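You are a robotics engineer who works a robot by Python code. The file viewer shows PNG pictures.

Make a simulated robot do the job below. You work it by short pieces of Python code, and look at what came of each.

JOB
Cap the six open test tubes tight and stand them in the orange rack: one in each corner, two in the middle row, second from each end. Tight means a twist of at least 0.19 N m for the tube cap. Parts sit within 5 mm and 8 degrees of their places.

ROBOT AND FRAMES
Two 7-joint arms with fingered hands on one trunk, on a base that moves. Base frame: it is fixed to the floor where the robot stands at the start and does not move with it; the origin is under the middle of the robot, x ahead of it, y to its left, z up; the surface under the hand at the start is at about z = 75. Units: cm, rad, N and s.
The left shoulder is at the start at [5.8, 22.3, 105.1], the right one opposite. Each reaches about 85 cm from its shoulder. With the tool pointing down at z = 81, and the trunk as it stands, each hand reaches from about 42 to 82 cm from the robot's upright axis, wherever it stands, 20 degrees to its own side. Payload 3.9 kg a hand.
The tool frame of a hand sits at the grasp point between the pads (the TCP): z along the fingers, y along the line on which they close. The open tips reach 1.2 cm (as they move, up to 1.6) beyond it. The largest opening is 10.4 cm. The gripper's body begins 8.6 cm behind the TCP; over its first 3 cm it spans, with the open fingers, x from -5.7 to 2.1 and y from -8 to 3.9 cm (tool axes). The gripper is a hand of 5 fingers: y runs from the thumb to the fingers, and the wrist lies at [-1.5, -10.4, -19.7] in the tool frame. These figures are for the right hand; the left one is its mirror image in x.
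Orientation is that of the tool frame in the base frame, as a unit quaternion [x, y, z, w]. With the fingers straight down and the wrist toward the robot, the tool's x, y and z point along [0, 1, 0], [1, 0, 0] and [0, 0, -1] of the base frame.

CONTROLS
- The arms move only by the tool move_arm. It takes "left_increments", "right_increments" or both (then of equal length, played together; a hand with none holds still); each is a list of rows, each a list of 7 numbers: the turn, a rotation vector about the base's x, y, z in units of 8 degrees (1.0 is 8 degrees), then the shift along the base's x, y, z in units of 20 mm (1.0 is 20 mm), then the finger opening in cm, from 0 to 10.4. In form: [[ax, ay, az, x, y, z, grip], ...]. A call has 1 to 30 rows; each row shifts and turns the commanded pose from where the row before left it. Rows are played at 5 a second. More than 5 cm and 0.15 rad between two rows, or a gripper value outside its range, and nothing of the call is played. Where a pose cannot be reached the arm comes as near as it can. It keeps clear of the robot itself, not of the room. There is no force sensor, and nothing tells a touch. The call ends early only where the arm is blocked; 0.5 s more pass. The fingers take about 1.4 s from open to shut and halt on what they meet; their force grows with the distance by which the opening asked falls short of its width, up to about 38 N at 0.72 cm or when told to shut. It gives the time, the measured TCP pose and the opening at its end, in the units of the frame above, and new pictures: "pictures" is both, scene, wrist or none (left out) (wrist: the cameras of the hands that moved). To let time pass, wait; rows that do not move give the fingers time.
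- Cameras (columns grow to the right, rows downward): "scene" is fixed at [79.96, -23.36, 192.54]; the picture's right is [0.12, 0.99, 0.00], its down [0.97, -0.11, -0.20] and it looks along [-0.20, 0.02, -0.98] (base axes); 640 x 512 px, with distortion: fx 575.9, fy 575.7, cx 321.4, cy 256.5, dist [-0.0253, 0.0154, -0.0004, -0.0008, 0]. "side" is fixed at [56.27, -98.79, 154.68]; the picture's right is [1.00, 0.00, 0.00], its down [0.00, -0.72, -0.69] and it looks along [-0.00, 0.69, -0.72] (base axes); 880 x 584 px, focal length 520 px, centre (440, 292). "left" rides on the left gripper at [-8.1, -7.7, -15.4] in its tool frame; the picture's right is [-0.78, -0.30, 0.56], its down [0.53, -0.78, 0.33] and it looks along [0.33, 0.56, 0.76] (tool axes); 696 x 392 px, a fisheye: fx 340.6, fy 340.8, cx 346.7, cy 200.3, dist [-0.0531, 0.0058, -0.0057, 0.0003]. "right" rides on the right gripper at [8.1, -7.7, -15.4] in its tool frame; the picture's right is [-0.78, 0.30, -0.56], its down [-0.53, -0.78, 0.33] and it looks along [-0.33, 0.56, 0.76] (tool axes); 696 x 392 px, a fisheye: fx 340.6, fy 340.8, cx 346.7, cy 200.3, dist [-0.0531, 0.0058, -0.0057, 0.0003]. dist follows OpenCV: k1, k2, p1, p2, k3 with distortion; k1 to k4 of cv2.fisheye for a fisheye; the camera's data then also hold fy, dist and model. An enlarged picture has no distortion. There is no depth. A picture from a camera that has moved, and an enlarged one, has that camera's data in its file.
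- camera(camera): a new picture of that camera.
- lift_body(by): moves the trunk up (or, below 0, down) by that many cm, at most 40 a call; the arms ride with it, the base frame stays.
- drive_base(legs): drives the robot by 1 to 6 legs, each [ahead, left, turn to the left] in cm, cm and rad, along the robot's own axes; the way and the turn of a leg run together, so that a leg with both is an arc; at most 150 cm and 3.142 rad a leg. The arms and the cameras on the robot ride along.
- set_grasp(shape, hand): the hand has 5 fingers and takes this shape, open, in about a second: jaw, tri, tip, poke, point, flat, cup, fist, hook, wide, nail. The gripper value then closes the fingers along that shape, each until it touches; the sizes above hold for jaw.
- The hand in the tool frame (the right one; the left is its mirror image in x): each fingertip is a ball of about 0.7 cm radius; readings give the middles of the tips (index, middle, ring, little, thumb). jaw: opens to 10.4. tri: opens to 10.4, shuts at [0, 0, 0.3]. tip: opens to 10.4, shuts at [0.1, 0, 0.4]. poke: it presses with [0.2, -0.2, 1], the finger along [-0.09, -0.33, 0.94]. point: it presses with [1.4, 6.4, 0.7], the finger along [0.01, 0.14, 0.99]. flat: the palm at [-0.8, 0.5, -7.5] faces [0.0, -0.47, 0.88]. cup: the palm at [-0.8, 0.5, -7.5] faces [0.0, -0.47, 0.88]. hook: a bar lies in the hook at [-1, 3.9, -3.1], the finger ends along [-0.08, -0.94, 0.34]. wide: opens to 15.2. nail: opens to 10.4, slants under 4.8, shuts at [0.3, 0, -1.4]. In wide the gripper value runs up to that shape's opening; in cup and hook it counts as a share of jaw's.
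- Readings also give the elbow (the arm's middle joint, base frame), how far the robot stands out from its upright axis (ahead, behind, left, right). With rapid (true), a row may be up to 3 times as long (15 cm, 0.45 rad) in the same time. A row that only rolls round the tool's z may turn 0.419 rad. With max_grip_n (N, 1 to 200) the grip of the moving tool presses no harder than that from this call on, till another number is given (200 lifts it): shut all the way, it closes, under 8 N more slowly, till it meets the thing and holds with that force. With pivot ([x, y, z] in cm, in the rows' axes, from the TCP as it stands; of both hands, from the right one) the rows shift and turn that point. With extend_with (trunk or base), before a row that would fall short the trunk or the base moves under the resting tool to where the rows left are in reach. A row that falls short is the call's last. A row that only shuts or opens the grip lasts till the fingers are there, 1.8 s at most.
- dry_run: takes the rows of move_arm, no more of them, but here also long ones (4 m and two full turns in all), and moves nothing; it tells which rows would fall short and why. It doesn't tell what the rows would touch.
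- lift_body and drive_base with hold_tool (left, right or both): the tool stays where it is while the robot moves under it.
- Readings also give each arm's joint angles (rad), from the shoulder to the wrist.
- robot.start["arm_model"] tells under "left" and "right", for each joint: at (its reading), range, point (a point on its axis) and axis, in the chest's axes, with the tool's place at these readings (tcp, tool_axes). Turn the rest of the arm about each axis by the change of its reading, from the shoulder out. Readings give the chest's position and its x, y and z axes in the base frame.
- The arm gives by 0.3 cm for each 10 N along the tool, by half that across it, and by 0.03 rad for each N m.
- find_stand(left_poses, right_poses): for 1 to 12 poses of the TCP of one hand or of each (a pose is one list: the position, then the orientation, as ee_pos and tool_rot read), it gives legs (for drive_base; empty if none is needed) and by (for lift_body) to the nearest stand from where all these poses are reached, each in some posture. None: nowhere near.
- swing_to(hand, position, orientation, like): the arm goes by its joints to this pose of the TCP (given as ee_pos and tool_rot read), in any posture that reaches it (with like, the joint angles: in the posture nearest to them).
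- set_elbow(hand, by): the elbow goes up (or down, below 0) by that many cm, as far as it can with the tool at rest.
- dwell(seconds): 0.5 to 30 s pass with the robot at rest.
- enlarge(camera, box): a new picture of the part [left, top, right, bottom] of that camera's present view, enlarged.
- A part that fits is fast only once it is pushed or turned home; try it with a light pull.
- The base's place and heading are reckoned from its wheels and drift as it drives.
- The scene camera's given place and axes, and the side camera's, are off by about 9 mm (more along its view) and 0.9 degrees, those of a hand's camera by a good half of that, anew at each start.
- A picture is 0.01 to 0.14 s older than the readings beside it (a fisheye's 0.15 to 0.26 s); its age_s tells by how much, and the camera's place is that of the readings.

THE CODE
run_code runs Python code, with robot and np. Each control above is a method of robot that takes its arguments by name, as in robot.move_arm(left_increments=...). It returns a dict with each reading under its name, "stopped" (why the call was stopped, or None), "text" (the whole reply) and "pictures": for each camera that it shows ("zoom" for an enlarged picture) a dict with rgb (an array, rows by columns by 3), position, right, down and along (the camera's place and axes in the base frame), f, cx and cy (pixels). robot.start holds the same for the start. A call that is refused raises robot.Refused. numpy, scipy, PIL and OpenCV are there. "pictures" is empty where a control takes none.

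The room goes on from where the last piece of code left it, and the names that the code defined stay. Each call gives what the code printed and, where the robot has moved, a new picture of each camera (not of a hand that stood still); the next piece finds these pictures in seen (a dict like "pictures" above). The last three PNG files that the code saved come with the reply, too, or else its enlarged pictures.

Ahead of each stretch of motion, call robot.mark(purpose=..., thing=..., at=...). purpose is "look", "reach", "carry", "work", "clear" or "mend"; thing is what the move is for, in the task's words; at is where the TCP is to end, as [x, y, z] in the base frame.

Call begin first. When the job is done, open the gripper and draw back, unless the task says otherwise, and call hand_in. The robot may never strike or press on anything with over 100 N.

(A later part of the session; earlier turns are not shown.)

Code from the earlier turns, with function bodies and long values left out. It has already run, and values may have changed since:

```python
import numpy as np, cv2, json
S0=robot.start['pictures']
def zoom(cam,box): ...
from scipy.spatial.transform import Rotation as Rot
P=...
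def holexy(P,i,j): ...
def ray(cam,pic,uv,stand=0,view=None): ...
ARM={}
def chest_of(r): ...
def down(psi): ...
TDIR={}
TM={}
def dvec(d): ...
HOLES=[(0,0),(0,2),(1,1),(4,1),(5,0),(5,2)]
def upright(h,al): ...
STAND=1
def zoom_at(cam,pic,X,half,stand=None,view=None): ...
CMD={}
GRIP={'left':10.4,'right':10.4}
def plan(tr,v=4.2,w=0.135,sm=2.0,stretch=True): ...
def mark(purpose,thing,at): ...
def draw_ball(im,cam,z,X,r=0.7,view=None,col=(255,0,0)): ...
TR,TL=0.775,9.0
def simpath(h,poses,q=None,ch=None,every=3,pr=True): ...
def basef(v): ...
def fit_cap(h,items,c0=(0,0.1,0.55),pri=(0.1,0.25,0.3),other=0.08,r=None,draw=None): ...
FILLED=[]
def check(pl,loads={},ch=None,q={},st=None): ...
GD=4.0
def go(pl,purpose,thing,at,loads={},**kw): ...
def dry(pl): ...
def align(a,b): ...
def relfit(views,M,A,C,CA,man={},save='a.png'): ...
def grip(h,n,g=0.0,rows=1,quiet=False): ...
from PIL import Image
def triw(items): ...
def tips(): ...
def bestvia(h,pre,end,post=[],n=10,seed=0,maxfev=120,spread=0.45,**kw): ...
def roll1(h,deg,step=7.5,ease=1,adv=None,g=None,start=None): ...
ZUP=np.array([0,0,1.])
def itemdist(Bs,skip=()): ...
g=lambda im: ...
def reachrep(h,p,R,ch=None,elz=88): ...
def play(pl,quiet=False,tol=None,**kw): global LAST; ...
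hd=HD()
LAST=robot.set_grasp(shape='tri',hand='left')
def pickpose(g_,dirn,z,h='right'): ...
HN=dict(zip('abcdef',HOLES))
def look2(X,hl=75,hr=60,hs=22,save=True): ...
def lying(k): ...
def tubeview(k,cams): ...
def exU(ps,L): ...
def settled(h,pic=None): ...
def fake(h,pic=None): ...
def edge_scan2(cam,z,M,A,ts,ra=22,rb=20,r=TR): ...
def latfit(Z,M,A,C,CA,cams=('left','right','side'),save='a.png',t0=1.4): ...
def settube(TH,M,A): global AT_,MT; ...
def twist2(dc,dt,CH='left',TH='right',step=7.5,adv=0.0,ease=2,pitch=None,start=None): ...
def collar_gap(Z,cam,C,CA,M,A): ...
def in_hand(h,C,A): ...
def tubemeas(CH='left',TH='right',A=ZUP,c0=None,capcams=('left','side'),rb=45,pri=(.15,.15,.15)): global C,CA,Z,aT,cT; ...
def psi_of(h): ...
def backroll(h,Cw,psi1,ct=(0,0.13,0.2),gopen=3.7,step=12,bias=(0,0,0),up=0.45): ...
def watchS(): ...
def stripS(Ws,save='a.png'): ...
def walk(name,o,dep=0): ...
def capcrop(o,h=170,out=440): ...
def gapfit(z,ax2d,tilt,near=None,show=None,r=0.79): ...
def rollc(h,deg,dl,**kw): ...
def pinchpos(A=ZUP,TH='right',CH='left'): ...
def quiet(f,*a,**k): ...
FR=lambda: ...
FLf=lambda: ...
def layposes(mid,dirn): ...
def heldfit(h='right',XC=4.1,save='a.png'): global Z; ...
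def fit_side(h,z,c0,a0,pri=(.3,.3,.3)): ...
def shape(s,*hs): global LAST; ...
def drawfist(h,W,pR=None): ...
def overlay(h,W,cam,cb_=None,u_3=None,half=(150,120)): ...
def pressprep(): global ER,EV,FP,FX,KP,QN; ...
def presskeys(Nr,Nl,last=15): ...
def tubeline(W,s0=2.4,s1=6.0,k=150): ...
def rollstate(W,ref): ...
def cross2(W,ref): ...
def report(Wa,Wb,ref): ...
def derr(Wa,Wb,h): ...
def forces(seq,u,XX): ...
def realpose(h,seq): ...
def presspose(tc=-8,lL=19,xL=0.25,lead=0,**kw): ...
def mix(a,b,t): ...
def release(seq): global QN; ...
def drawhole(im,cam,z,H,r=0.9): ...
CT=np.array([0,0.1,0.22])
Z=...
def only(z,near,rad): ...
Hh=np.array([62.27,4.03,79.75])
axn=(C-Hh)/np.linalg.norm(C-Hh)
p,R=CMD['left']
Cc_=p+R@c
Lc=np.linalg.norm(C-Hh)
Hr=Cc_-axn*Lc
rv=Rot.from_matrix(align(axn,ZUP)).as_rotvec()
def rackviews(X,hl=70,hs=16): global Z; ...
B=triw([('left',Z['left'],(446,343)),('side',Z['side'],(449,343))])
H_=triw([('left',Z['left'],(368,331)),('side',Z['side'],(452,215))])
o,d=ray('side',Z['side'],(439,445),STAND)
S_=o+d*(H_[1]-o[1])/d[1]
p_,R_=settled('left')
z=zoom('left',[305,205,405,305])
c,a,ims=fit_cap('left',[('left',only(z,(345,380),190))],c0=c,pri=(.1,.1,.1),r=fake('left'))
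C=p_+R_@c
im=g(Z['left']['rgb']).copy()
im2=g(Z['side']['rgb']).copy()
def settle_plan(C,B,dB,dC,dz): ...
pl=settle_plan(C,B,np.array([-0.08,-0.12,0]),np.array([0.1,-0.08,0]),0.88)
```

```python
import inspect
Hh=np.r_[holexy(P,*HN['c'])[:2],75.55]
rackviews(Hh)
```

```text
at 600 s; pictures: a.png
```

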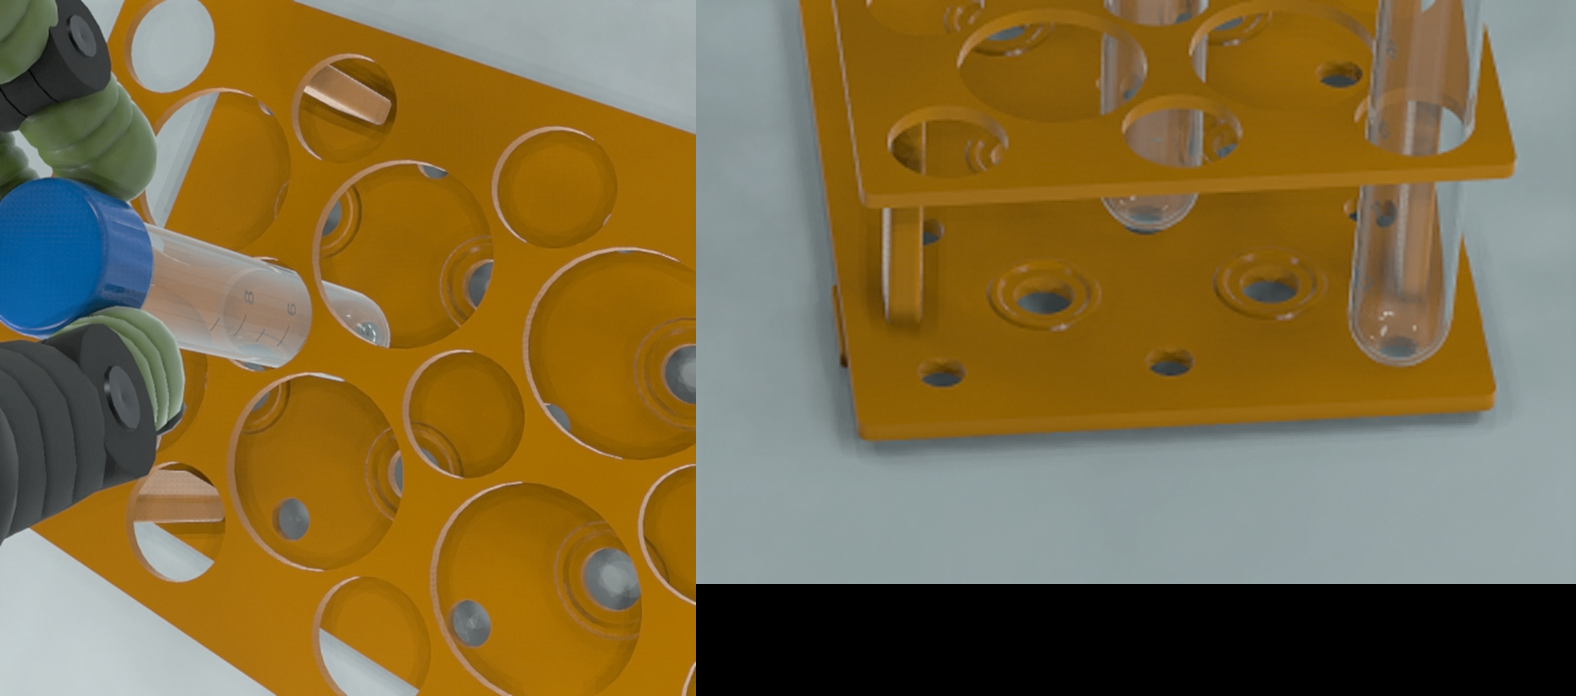

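```python
import linecache
p,R=CMD['left']; q=p-ZUP*0.06; pr_,Rr_=CMD['right']; qr=pr_+Rr_@[0.05,0.06,0.05]
pl=plan({'left':[(q,R,0.0,1),(q,R,3.2,3),(q+ZUP*0.3,R,3.4,1),(q+ZUP*4,R,3.4,2.5)]},sm=1.2); n=len(pl['left'])
pl['right']=[(pr_,Rr_,GRIP['right']),(qr,Rr_,GRIP['right']),(qr,Rr_,GRIP['right'])]+[(qr,Rr_,0.0)]*(n-3)
go(pl,'clear','test tube',q+ZUP*4,max_grip_n=5); tips()
rackviews(Hh+ZUP*3,hl=80,hs=30)
zr=zoom_at('right',robot.camera(camera='right')['pictures']['right'],settled('right')[0],45)
c,a,ims=fit_cap('right',[('right',zr)],c0=(0,0.13,0.66),pri=(.3,.3,.15),r=fake('right'))
Image.fromarray(g(zr['rgb'])).save('b.png')
```

```text
rows 9 | every row is in reach
left t=603.7 pos [62.32  3.81 89.1 ] err [-0.11 -0.06  0.18] rot err [-0.   -0.01  0.  ] grip 3.25
right t=603.7 pos [ 26.96 -55.53  76.3 ] err [-0.22 -0.04 -0.12] rot err [-0.    0.01 -0.  ] grip 1.07
left w 3.25 [[-0.96, 2.4, 0.33], [0.91, 2.41, 0.41], [0.01, -2.53, 0.23]]
right w 1.07 [[0.83, 1.21, 0.33], [-0.82, 1.44, 0.4], [-0.02, -1.46, 0.4]]
cap centre [-0.12 -0.01  0.63] +- [0.02 0.01 0.03] tilt deg (x,y) [ 1.3 -6.1] +- [1.5 2.1] shifts [0. 0.] cost 2.0
at 604 s; pictures: scene, right, left, side, a.png, b.png
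```

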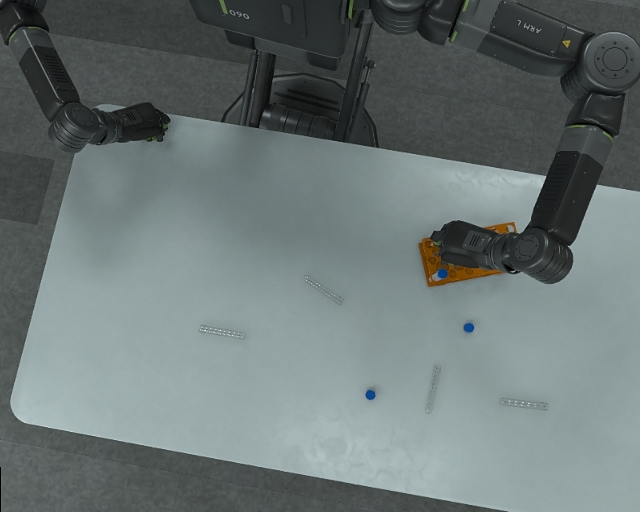

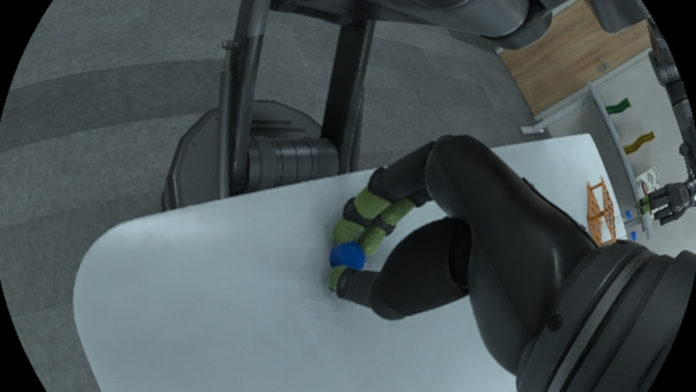

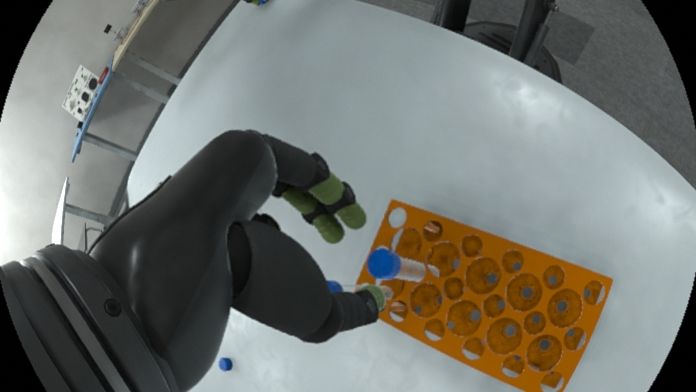

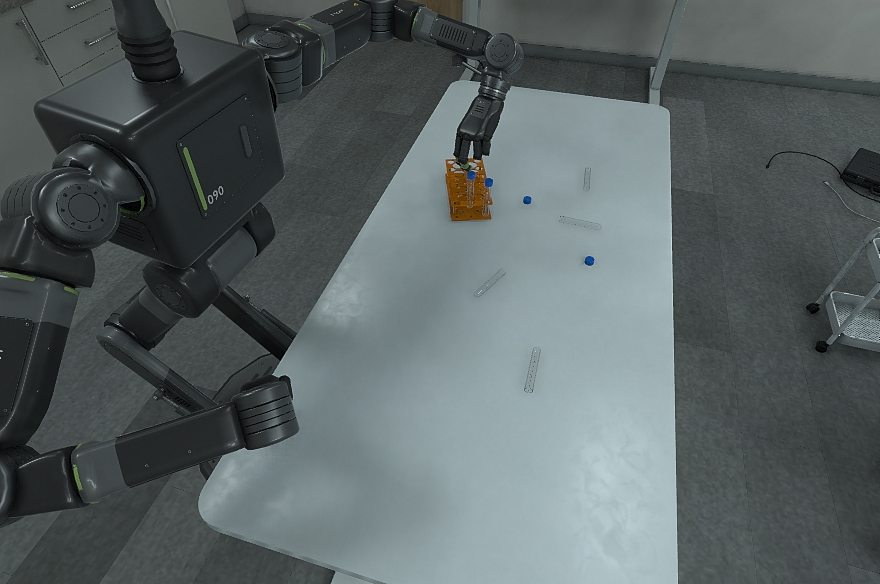

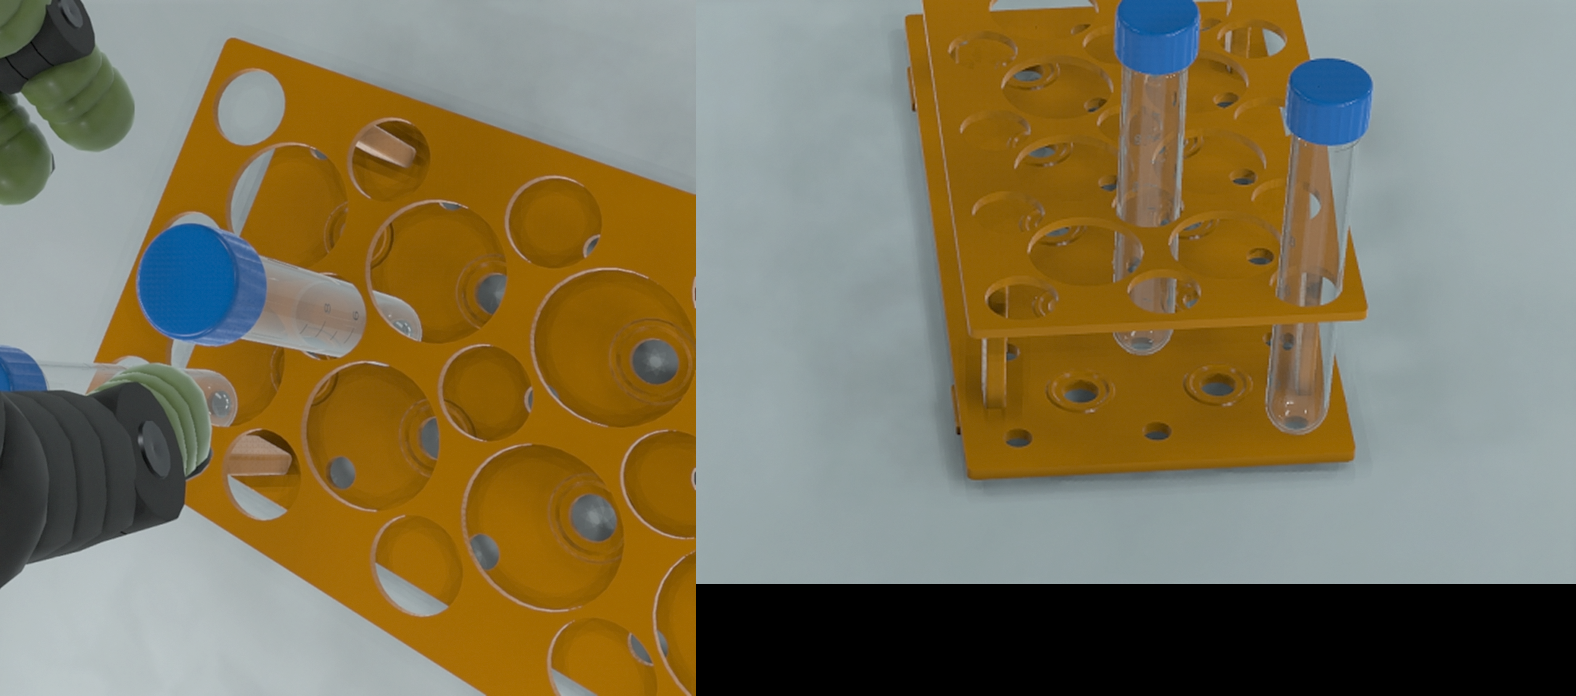

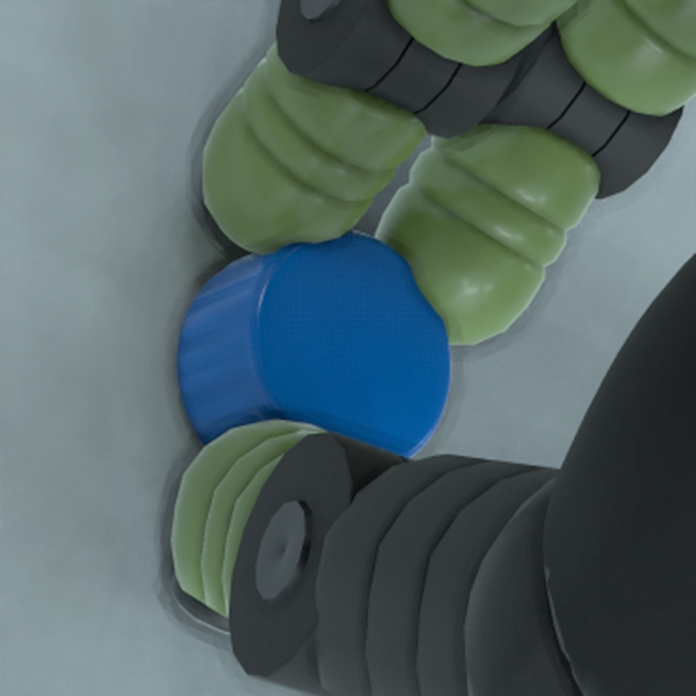

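```python
FILLED.append(2); print(FILLED, HOLES[2], HN['c']); ch=chest_of(LAST)
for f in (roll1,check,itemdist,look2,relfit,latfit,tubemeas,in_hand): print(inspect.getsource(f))
for Wb in ([46,4,88],[46,-4,88],[44,0,88]):
    Wx=basef(Wb); print(Wb)
    for psi in (210,190,170,150,90,0,-20,-40,-60):
        R=down(hd+psi); print('  R',psi,reachrep('right',Wx+ZUP*4.6,R))
    for al in(-60,-75,-90): print('  L',al,reachrep('left',Wx,upright('left',hd+al)))
print(LAST['right_joint angles'],LAST['left_joint angles'],ARM['right']['lo'],ARM['right']['hi'])
```

```text
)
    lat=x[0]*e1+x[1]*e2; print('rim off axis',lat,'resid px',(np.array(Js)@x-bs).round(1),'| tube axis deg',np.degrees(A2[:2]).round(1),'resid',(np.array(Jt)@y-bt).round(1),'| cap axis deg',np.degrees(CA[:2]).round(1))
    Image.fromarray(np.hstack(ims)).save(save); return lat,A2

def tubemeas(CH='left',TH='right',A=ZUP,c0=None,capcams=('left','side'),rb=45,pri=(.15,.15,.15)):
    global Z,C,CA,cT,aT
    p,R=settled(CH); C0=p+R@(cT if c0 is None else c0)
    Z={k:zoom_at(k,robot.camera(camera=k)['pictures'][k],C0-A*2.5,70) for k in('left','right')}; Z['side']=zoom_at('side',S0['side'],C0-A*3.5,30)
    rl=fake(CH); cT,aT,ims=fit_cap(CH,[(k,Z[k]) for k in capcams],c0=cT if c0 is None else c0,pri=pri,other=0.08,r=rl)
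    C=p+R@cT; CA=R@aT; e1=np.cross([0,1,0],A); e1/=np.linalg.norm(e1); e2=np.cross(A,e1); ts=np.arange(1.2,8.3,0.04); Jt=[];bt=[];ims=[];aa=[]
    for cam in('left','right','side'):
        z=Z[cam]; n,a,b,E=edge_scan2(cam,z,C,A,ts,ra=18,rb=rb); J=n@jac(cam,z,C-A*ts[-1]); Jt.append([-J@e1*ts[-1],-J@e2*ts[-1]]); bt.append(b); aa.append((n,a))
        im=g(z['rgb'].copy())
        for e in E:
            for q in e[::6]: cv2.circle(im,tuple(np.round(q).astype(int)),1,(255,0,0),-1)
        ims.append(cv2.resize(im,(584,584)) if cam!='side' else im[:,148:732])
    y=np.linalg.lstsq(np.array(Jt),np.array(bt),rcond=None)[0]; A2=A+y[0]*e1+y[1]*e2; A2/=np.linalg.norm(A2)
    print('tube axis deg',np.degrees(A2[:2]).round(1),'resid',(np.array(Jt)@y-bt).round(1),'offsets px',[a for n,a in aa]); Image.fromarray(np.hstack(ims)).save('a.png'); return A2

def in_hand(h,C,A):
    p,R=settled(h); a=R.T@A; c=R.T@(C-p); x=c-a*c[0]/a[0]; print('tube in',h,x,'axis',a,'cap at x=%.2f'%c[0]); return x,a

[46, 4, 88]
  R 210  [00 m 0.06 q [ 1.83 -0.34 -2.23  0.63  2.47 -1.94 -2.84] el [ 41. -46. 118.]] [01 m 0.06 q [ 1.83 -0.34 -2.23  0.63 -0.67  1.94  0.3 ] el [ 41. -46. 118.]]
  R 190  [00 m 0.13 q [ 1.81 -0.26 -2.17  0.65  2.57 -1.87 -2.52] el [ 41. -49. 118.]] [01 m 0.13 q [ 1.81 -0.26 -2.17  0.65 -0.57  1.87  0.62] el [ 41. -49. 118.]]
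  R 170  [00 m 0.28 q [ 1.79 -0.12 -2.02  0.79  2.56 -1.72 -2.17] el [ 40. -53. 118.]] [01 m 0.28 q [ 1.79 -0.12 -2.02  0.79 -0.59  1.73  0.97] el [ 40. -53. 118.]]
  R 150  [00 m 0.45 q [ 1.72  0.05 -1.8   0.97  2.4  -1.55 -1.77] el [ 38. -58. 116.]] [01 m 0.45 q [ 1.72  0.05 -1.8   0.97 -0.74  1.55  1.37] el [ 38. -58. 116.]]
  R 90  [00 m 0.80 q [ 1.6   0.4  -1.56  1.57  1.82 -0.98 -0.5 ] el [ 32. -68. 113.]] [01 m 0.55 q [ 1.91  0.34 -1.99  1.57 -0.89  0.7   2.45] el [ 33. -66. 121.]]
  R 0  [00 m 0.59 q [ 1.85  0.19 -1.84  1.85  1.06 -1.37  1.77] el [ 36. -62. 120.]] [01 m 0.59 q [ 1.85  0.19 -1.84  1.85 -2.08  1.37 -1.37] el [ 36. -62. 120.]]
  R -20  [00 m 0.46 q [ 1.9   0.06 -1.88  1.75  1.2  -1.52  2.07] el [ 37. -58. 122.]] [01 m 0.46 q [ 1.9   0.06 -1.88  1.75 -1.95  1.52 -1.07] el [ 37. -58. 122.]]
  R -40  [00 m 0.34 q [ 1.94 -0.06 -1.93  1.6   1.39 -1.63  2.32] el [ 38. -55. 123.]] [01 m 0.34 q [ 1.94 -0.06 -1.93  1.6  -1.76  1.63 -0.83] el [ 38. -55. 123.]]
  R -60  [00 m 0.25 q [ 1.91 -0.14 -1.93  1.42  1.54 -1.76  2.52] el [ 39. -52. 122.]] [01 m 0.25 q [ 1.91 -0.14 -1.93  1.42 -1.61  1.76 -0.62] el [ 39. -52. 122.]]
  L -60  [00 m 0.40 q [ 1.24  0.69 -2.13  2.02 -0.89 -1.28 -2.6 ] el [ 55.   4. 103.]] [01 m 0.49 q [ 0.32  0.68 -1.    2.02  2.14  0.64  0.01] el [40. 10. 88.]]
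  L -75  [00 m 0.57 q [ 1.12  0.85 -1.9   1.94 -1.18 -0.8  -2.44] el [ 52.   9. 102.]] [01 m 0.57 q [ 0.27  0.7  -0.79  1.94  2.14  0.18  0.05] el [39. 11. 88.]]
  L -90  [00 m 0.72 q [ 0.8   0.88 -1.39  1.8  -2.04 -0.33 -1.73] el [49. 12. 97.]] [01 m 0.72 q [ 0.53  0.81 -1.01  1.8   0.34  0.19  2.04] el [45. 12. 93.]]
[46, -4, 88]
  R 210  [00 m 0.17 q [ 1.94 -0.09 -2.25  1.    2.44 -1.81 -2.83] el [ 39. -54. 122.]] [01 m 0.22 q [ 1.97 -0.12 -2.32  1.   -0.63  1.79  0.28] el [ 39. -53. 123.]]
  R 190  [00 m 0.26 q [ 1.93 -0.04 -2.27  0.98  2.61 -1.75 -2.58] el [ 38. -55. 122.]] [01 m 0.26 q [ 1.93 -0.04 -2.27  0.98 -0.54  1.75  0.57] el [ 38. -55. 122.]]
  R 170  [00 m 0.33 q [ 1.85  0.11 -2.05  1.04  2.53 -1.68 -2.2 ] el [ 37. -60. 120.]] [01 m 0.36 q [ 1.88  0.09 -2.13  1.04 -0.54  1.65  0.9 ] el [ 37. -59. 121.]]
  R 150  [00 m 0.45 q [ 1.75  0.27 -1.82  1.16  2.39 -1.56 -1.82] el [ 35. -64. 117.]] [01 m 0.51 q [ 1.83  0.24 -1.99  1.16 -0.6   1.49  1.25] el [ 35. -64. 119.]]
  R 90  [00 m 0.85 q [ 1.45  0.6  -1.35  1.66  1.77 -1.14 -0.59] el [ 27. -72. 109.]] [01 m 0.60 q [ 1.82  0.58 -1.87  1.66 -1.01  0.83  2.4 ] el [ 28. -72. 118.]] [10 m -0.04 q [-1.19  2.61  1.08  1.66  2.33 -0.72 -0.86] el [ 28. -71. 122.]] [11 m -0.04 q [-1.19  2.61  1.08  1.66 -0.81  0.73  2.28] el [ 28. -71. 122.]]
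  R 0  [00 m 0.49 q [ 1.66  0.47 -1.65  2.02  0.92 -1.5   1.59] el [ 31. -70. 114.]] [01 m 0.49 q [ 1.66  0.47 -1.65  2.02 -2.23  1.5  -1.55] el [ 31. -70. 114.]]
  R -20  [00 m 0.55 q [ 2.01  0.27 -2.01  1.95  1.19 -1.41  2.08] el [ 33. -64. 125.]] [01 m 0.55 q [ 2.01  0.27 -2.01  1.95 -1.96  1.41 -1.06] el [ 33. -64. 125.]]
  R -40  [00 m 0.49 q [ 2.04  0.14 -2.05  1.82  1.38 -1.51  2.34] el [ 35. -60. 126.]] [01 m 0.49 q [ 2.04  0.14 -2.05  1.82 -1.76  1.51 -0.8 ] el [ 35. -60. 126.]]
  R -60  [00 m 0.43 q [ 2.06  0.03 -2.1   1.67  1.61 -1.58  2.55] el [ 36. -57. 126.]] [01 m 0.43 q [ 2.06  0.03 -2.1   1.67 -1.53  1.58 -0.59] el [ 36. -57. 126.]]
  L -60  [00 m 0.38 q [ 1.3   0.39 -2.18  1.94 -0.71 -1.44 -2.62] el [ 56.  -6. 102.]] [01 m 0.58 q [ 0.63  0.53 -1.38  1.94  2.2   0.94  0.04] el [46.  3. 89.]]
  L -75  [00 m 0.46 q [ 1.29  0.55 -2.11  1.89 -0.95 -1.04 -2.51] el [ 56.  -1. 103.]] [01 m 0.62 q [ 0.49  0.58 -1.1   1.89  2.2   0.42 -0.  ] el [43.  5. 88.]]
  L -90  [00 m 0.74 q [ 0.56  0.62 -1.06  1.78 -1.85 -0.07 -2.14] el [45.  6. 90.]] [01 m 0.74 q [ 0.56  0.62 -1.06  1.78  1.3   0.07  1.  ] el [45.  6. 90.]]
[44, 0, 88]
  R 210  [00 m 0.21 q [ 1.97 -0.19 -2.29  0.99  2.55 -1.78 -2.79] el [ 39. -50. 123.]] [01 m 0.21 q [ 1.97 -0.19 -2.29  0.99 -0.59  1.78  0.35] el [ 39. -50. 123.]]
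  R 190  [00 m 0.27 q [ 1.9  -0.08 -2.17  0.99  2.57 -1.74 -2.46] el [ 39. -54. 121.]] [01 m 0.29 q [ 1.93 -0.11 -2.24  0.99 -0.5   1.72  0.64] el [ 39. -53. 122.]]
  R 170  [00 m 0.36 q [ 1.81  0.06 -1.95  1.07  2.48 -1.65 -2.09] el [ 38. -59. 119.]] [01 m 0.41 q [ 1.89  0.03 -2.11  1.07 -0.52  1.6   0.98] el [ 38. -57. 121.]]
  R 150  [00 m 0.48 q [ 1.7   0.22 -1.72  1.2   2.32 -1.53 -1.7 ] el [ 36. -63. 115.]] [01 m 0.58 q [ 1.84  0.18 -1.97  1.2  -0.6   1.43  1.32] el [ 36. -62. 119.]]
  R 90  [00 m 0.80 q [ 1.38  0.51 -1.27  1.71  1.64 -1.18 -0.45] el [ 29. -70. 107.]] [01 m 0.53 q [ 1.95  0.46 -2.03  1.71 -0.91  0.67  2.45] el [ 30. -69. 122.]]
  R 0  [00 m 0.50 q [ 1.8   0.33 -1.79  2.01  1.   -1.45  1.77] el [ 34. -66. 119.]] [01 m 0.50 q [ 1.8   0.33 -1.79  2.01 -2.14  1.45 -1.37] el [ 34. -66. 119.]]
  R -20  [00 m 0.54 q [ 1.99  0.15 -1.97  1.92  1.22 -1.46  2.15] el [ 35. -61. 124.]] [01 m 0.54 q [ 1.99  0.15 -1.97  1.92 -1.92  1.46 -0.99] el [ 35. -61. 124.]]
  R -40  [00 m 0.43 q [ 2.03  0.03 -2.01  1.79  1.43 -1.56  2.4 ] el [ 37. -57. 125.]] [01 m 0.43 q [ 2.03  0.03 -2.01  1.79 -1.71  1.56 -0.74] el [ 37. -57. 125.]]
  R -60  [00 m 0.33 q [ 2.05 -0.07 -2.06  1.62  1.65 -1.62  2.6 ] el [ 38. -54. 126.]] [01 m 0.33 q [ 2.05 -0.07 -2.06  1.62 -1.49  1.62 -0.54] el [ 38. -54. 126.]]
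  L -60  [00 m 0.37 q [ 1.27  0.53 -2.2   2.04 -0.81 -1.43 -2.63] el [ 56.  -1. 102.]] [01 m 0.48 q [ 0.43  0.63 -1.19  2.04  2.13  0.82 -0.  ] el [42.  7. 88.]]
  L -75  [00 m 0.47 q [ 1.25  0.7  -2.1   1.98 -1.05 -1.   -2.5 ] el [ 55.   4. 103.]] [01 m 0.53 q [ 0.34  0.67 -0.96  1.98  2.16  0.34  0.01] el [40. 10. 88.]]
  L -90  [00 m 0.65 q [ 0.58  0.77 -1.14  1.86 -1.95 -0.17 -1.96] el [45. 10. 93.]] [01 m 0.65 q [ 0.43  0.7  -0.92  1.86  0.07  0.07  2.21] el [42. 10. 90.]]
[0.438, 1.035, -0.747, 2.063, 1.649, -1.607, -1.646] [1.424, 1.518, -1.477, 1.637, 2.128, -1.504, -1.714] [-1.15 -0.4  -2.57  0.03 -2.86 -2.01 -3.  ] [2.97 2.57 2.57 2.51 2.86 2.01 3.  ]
at 604 s; pictures: none, as the robot has not moved
```

```python
W=basef([45,-3,88]); print(W)
pg,Rg=pickpose(TM['C']-GD*dvec(TDIR['C']),TDIR['C'],76.2,'left'); print(pg,reachrep('left',pg,Rg))
pl_,Rl_=CMD['left']; pr_,Rr_=CMD['right']
wl=[(pl_+ZUP*2+(pg-pl_)*[0.12,0.12,0],down(-112),3.3),((pl_+pg*2)/3*[1,1,0]+ZUP*88,down(-45),3.2),(pg+ZUP*4,Rg,3.1),(pg+ZUP*0.6,Rg,3.0,3)]
wr=[(pr_+ZUP*0.15,Rr_,0.0,1.5),(pr_+ZUP*0.8,Rr_,0.0,2),(pr_+ZUP*4,Rr_,0.0,3)]
pl=plan({'left':wl,'right':wr}); Bs=check(pl); itemdist(Bs,skip=('C',1)); d=dry(pl); L=simpath('left',pl['left'],every=3)
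```

```text
[ 54.47 -44.06  88.  ]
[ 71.86 -44.35  76.2 ]  [00 m 0.64 q [ 1.28  0.24 -1.59  1.22  0.62 -1.14  1.35] el [ 55. -11. 102.]] [01 m 0.56 q [ 1.52  0.18 -2.    1.22 -2.28  0.97 -1.57] el [ 57. -13. 109.]]
left: arm-table 16.8 hand-table 0.6 rack 2.4(row 0) joint margin 0.50(j6) maxdq 0.30 ikerr 0.000 end q [ 1.31  0.24 -1.61  1.24  0.64 -1.15  1.36] elbow [ 56. -11. 103.]
right: arm-table 16.4 hand-table 0.3 rack 56.5(row 0) joint margin 0.35(j6) maxdq 0.01 ikerr 0.000 end q [ 0.5   1.06 -0.7   2.12  1.74 -1.66 -1.58] elbow [  5. -75.  99.]
left-right clearance [33.6 33.6 33.6 33.6 33.6 33.6 33.6 33.6 33.6 33.6 33.6 33.6 33.  29.4 26.3 23.9 22.8 22.7 22.9 23.1 23.2]
left to loose parts 10.7 (row 12)
right to loose parts 40.7 (row 0)
rows 20 | every row is in reach
left 0 [ 1.42  1.51 -1.48  1.63  2.13 -1.51 -1.71] el [ 42.  24. 113.] err 0.000 dq 0.01
left 3 [ 1.45  1.45 -1.46  1.69  2.17 -1.34 -1.38] el [ 43.  23. 113.] err 0.000 dq 0.17
left 6 [ 1.46  1.35 -1.49  1.84  1.94 -0.99 -0.78] el [ 46.  21. 112.] err 0.000 dq 0.22
left 9 [ 1.5   1.15 -1.56  1.92  1.43 -0.83  0.07] el [ 50.  16. 112.] err 0.000 dq 0.30
left 12 [ 1.47  0.83 -1.57  1.84  0.96 -1.    0.84] el [ 55.   7. 110.] err 0.000 dq 0.22
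left 15 [ 1.38  0.42 -1.58  1.48  0.72 -1.18  1.26] el [ 57.  -6. 106.] err 0.000 dq 0.15
left 18 [ 1.33  0.25 -1.6   1.26  0.65 -1.17  1.36] el [ 56. -11. 104.] err 0.000 dq 0.02
left 20 [ 1.31  0.24 -1.61  1.24  0.64 -1.15  1.36] el [ 56. -11. 103.] err 0.000 dq 0.01
at 604 s; pictures: scene, side
```

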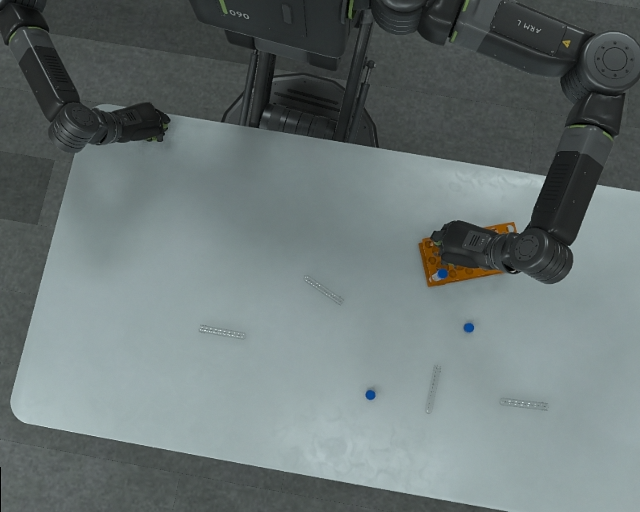

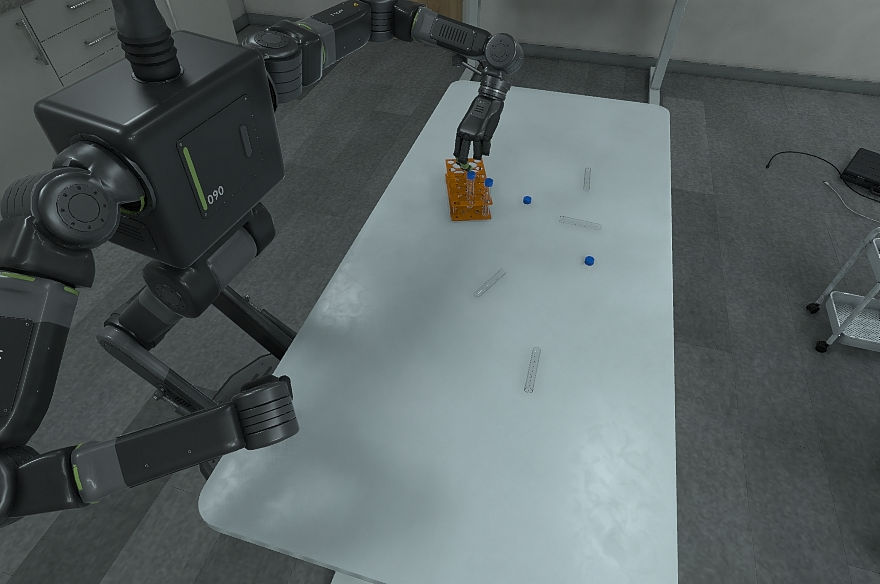

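```python
go(pl,'reach','test tube',pg); tips()
p_,R_=settled('left'); print('left real',p_,Rot.from_matrix(R_@CMD['left'][1].T).as_rotvec())
zr=zoom_at('right',robot.camera(camera='right')['pictures']['right'],settled('right')[0],45)
c,a,ims=fit_cap('right',[('right',zr)],c0=(0,0.1,0.66),pri=(.3,.3,.15),r=fake('right'))
Image.fromarray(g(zr['rgb'])).save('b.png')
tubeview('C',('left','side'))
m,b,u=lying('C'); print('mouth in tool',R_.T@(m-p_),'tail',R_.T@(b-p_))
```

```text
rows 20 | every row is in reach
left t=608.7 pos [ 71.47 -44.14  76.84] err [-0.39  0.21  0.04] rot err [0. 0. 0.] grip 2.95
right t=608.7 pos [ 27.09 -55.47  80.36] err [-0.09  0.02 -0.06] rot err [-0.    0.01 -0.  ] grip 0.97
left w 2.95 [[-0.79, 2.17, 0.39], [0.94, 2.21, 0.35], [-0.14, -2.4, 0.33]]
right w 0.97 [[0.83, 1.21, 0.33], [-0.82, 1.44, 0.4], [-0.02, -1.46, 0.4]]
left real [ 71.86 -44.06  76.95] [ 0.01 -0.    0.01]
cap centre [-0.11  0.03  0.67] +- [0.02 0.01 0.03] tilt deg (x,y) [ 1.9 -2.5] +- [1.2 1.8] shifts [0. 0.] cost 352.4
mouth in tool [-4.15  0.07  1.11] tail [4.85 0.16 1.17]
at 609 s; pictures: scene, right, left, side, b.png, a.png
```

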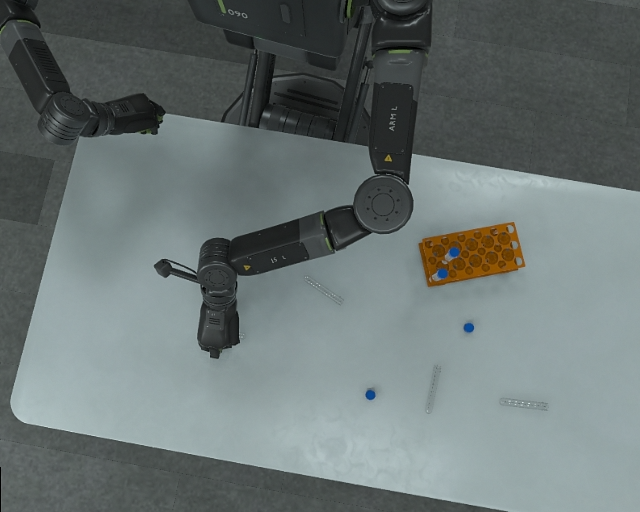

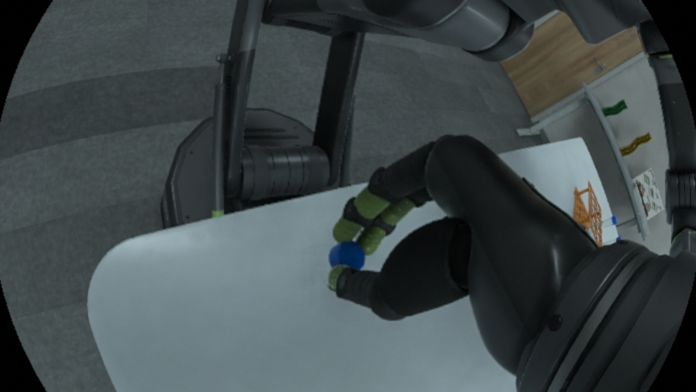

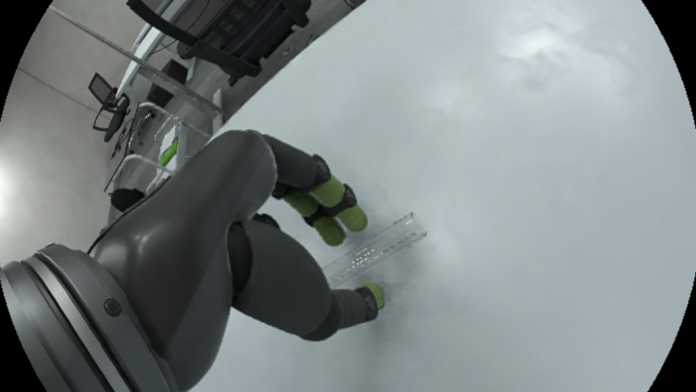

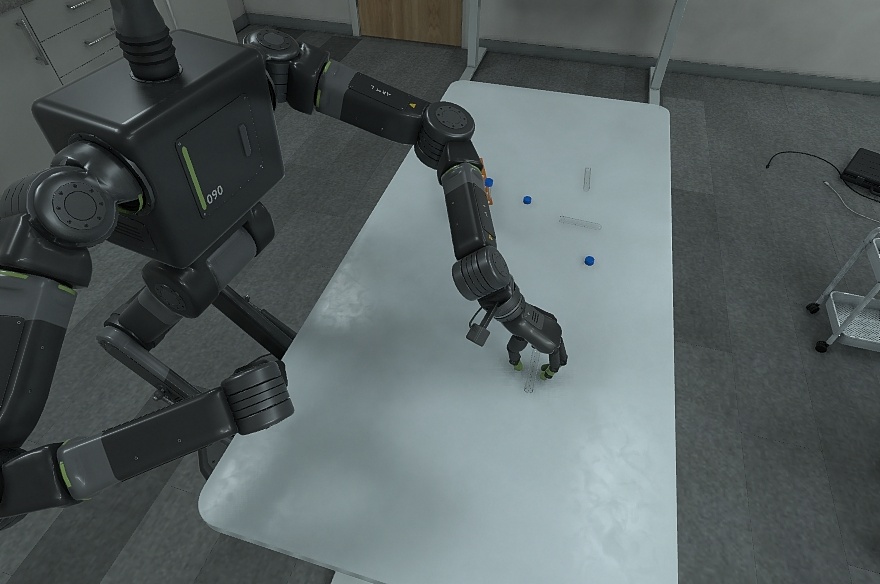

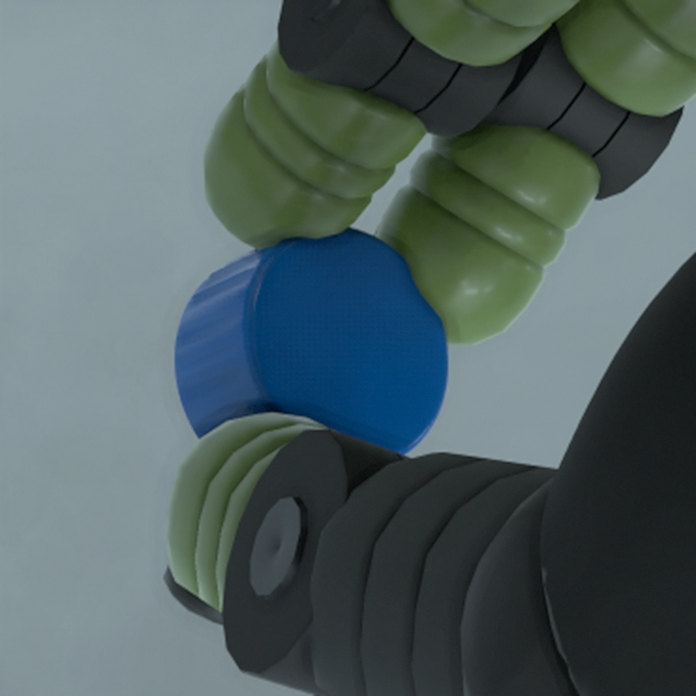

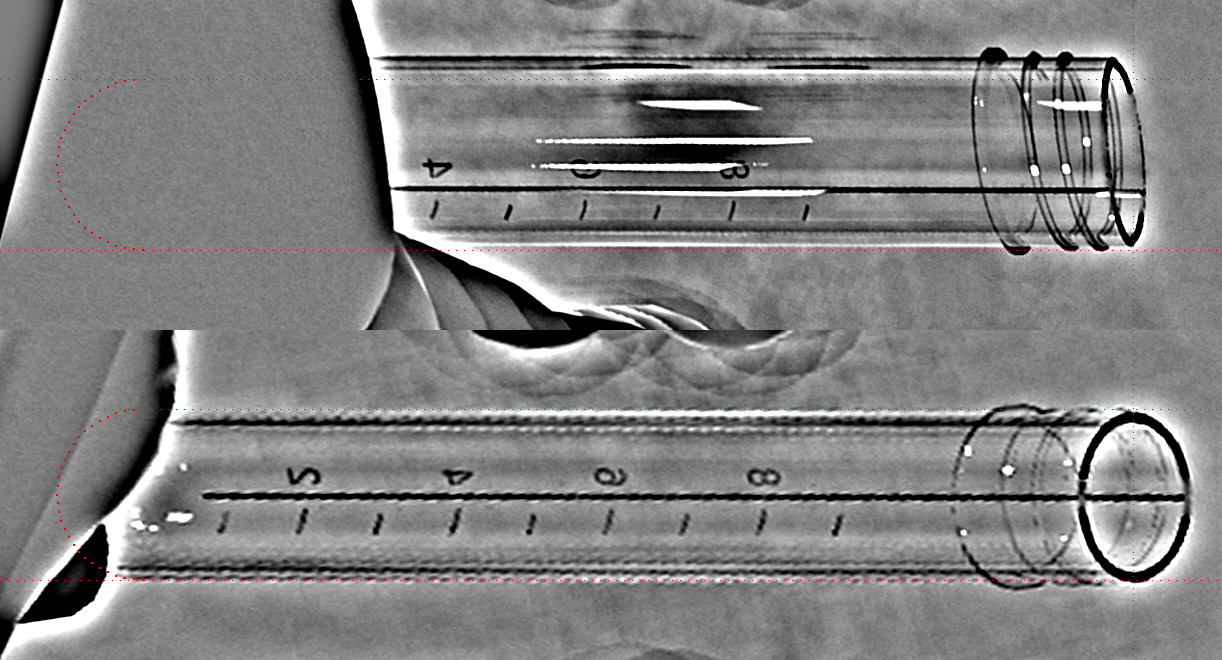

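```python
p,R=CMD['left']; q=p+R@[-0.05,0.3,0]-ZUP*0.7
mark('reach','test tube',q); play({'left':[(p,R,3.0),((p+q)/2+R@[0,0.1,0],R,3.0),(q,R,2.8),(q,R,2.8)]})
p_,R_=settled('left'); print('left real',p_,Rot.from_matrix(R_@CMD['left'][1].T).as_rotvec(), 'mouth in tool',R_.T@(m-p_),'tail',R_.T@(b-p_)); tips()
zl=zoom_at('left',robot.camera(camera='left')['pictures']['left'],p_,70); zs=zoom_at('side',S0['side'],p_,25)
Image.fromarray(np.hstack([g(zl['rgb'])[56:640],g(zs['rgb'])])).save('a.png')
```

```text
left t=609.7 pos [ 72.03 -44.27  76.32] err [-0.1   0.21  0.21] rot err [0. 0. 0.] grip 2.72
left real [ 72.27 -44.22  76.32] [0.   0.   0.01] mouth in tool [-4.1  -0.36  0.49] tail [ 4.9  -0.28  0.52]
left w 2.72 [[-0.92, 2.14, 0.37], [0.93, 2.06, 0.37], [0.0, -2.23, 0.32]]
right w 1.09 [[0.83, 1.21, 0.33], [-0.82, 1.44, 0.4], [-0.01, -1.37, 0.27]]
at 610 s; pictures: scene, left, side, a.png
```

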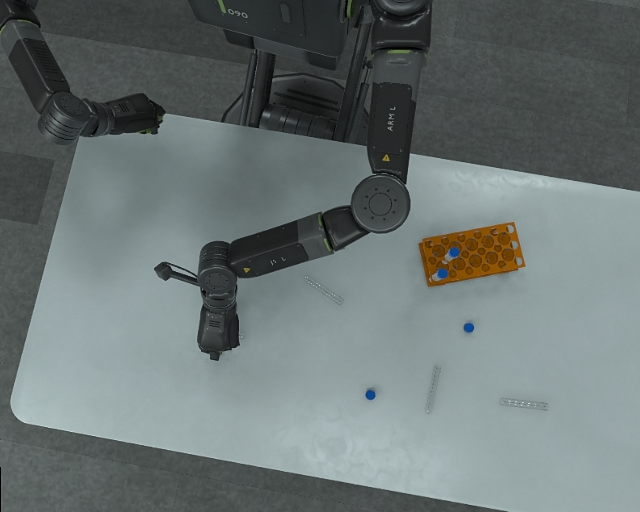

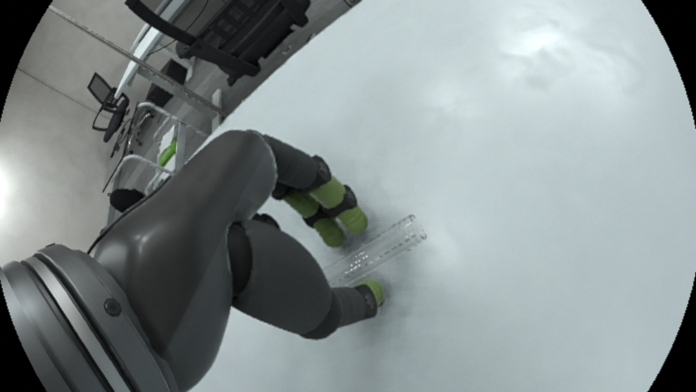

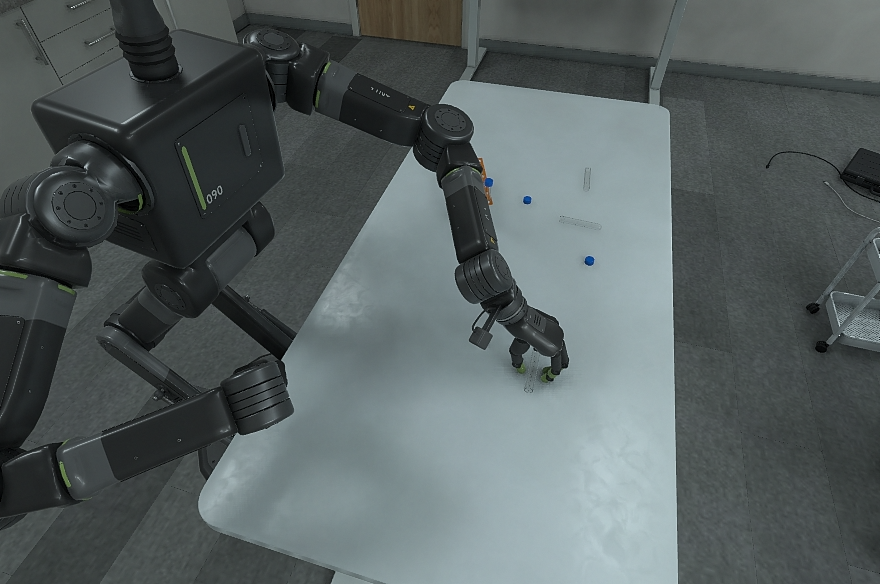

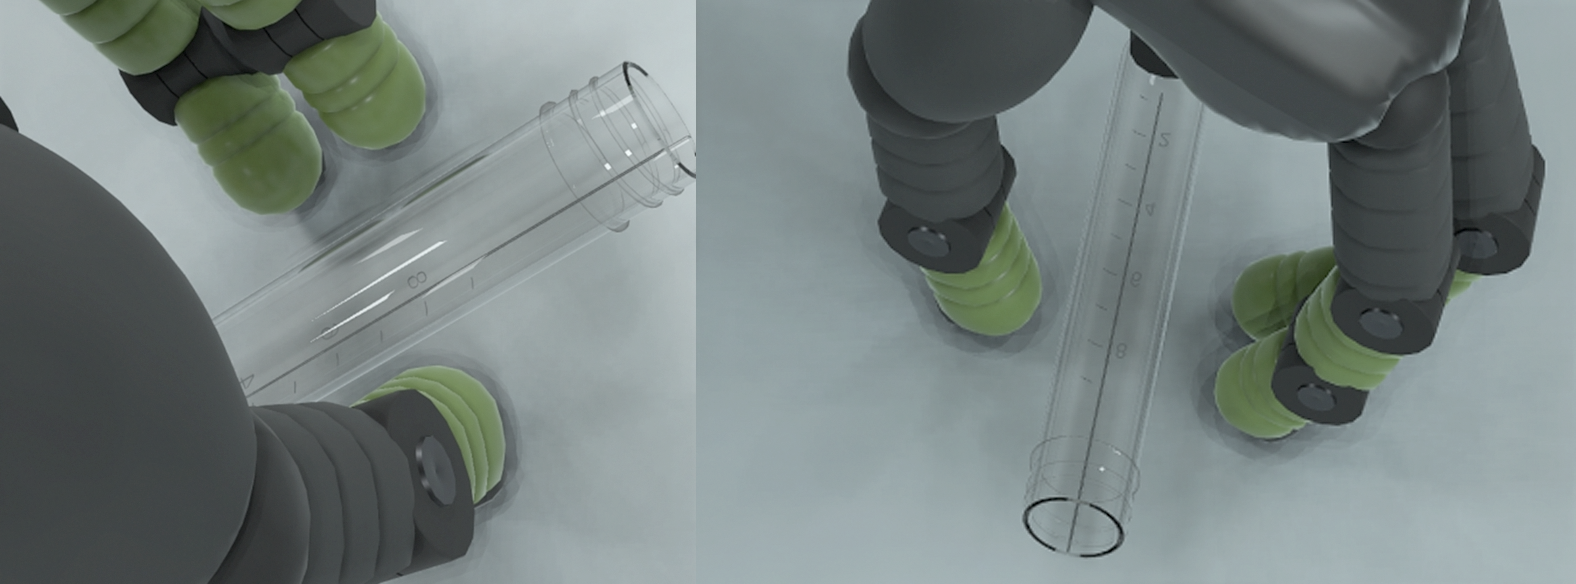

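```python
p,R=CMD['left']; q=p+R@[0,-0.08,0]-ZUP*0.1
play({'left':[(p,R,2.8),(q,R,2.4),(q,R,0.0)]},max_grip_n=8); tips()
p_,R_=settled('left'); print('left real',p_,'mouth in tool',R_.T@(m-p_),'tail',R_.T@(b-p_))
zl=zoom_at('left',robot.camera(camera='left')['pictures']['left'],p_,70); zs=zoom_at('side',S0['side'],p_,25)
Image.fromarray(np.hstack([g(zl['rgb'])[56:640],g(zs['rgb'])])).save('a.png')
pl_,Rl_=CMD['left']; pr_,Rr_=CMD['right']
LU=upright('left',hd-75); TG=np.array([0,-0.2,0.42]); pU=W-LU@TG; RR=down(hd+170); CF=np.array([-0.1,0.05,0.67]); pRh=W+ZUP*(4.1+2.3)-RR@CF
LOADL={'left':((-4.1,-.2,.42),(5,-.2,.42))}
wl=bestvia('left',[(pl_+ZUP*0.5,Rl_,0.0,2),(pl_+ZUP*3.0,Rl_,0.0,2)],(pU,LU,0.0),n=10,elz=92,extra=exU)
wr=[(pr_+ZUP*6,Rr_,0.0,6),(pRh+ZUP*3+(pr_-pRh)*[0.35,0.35,0],down(hd+160),0.0,10),(pRh,RR,0.0,4)]
pl=plan({'right':wr,'left':wl},sm=2); Bs=check(pl,loads=LOADL); itemdist(Bs,skip=('C',1)); d=dry(pl); L=simpath('left',pl['left'],every=3); L=simpath('right',pl['right'],every=6)
```

```text
left t=610.9 pos [ 71.94 -44.31  76.02] err [-0.12  0.15  0.02] rot err [0.01 0.   0.  ] grip 2.05
left w 2.05 [[-0.82, 1.53, 0.29], [0.9, 1.53, 0.27], [-0.06, -1.16, 0.06]]
right w 1.12 [[0.83, 1.21, 0.33], [-0.82, 1.44, 0.4], [-0.01, -1.37, 0.27]]
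left real [ 72.13 -44.05  76.25] mouth in tool [-4.22 -0.18  0.41] tail [ 4.78 -0.09  0.45]
[1.6, 1.6, 1.7, 1.7, 1.8, 1.8, 2.0, 2.3, 2.3, 9.5]
left via [-0.07 -0.02  0.08  0.07 -0.07  0.07] cost 1.49
left: arm-table 3.4 hand-table -0.4 rack 7.8(row 15) joint margin 0.30(j7) maxdq 0.13 ikerr 0.000 end q [ 0.25  0.5  -0.81  1.93 -0.66 -0.24  2.7 ] elbow [37.  6. 85.]
right: arm-table 16.7 hand-table 4.3 rack 42.1(row 22) joint margin 0.05(j6) maxdq 0.14 ikerr 0.000 end q [ 1.55  0.15 -1.38  1.08  2.02 -1.96 -1.9 ] elbow [ 37. -62. 112.]
left-right clearance [23.5 23.5 23.7 23.9 24.  24.1 24.  23.2 21.5 19.4 17.4 15.2 13.2 11.4 10.2  9.6  9.6  9.7  9.4  6.   2.9  1.4  1.2]
left to loose parts 10.6 (row 20)
right to loose parts 25.8 (row 22)
rows 22 | every row is in reach
left 0 [ 1.29  0.24 -1.61  1.21  0.63 -1.12  1.36] el [ 56. -11. 103.] err 0.000 dq 0.02
left 3 [ 1.3   0.24 -1.61  1.22  0.63 -1.13  1.36] el [ 56. -11. 103.] err 0.000 dq 0.01
left 6 [ 1.33  0.28 -1.59  1.3   0.65 -1.17  1.38] el [ 56. -10. 104.] err 0.000 dq 0.05
left 9 [ 1.25  0.44 -1.52  1.6   0.52 -1.1   1.64] el [ 56.  -5. 103.] err 0.000 dq 0.10
left 12 [ 1.1   0.58 -1.43  1.84  0.28 -1.    1.94] el [ 54.   0. 100.] err 0.000 dq 0.10
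left 15 [ 0.89  0.66 -1.31  1.96  0.02 -0.8   2.2 ] el [51.  4. 96.] err 0.000 dq 0.09
left 18 [ 0.6   0.66 -1.12  1.98 -0.31 -0.55  2.48] el [46.  7. 91.] err 0.000 dq 0.12
left 21 [ 0.28  0.53 -0.84  1.94 -0.64 -0.27  2.69] el [38.  6. 86.] err 0.000 dq 0.08
left 22 [ 0.25  0.5  -0.81  1.93 -0.66 -0.24  2.7 ] el [37.  6. 85.] err 0.000 dq 0.03
right 0 [ 0.5   1.06 -0.71  2.13  1.73 -1.66 -1.57] el [  5. -75.  99.] err 0.000 dq 0.01
right 6 [ 0.58  1.08 -0.65  2.19  1.85 -1.72 -1.48] el [  6. -76. 100.] err 0.000 dq 0.03
right 12 [ 1.    0.72 -0.81  1.98  1.94 -1.94 -1.34] el [ 20. -73. 100.] err 0.000 dq 0.10
right 18 [ 1.44  0.41 -1.18  1.51  2.05 -1.94 -1.58] el [ 32. -68. 109.] err 0.000 dq 0.11
right 22 [ 1.55  0.15 -1.38  1.08  2.02 -1.96 -1.9 ] el [ 37. -62. 112.] err 0.000 dq 0.05
at 611 s; pictures: scene, left, side, a.png
```

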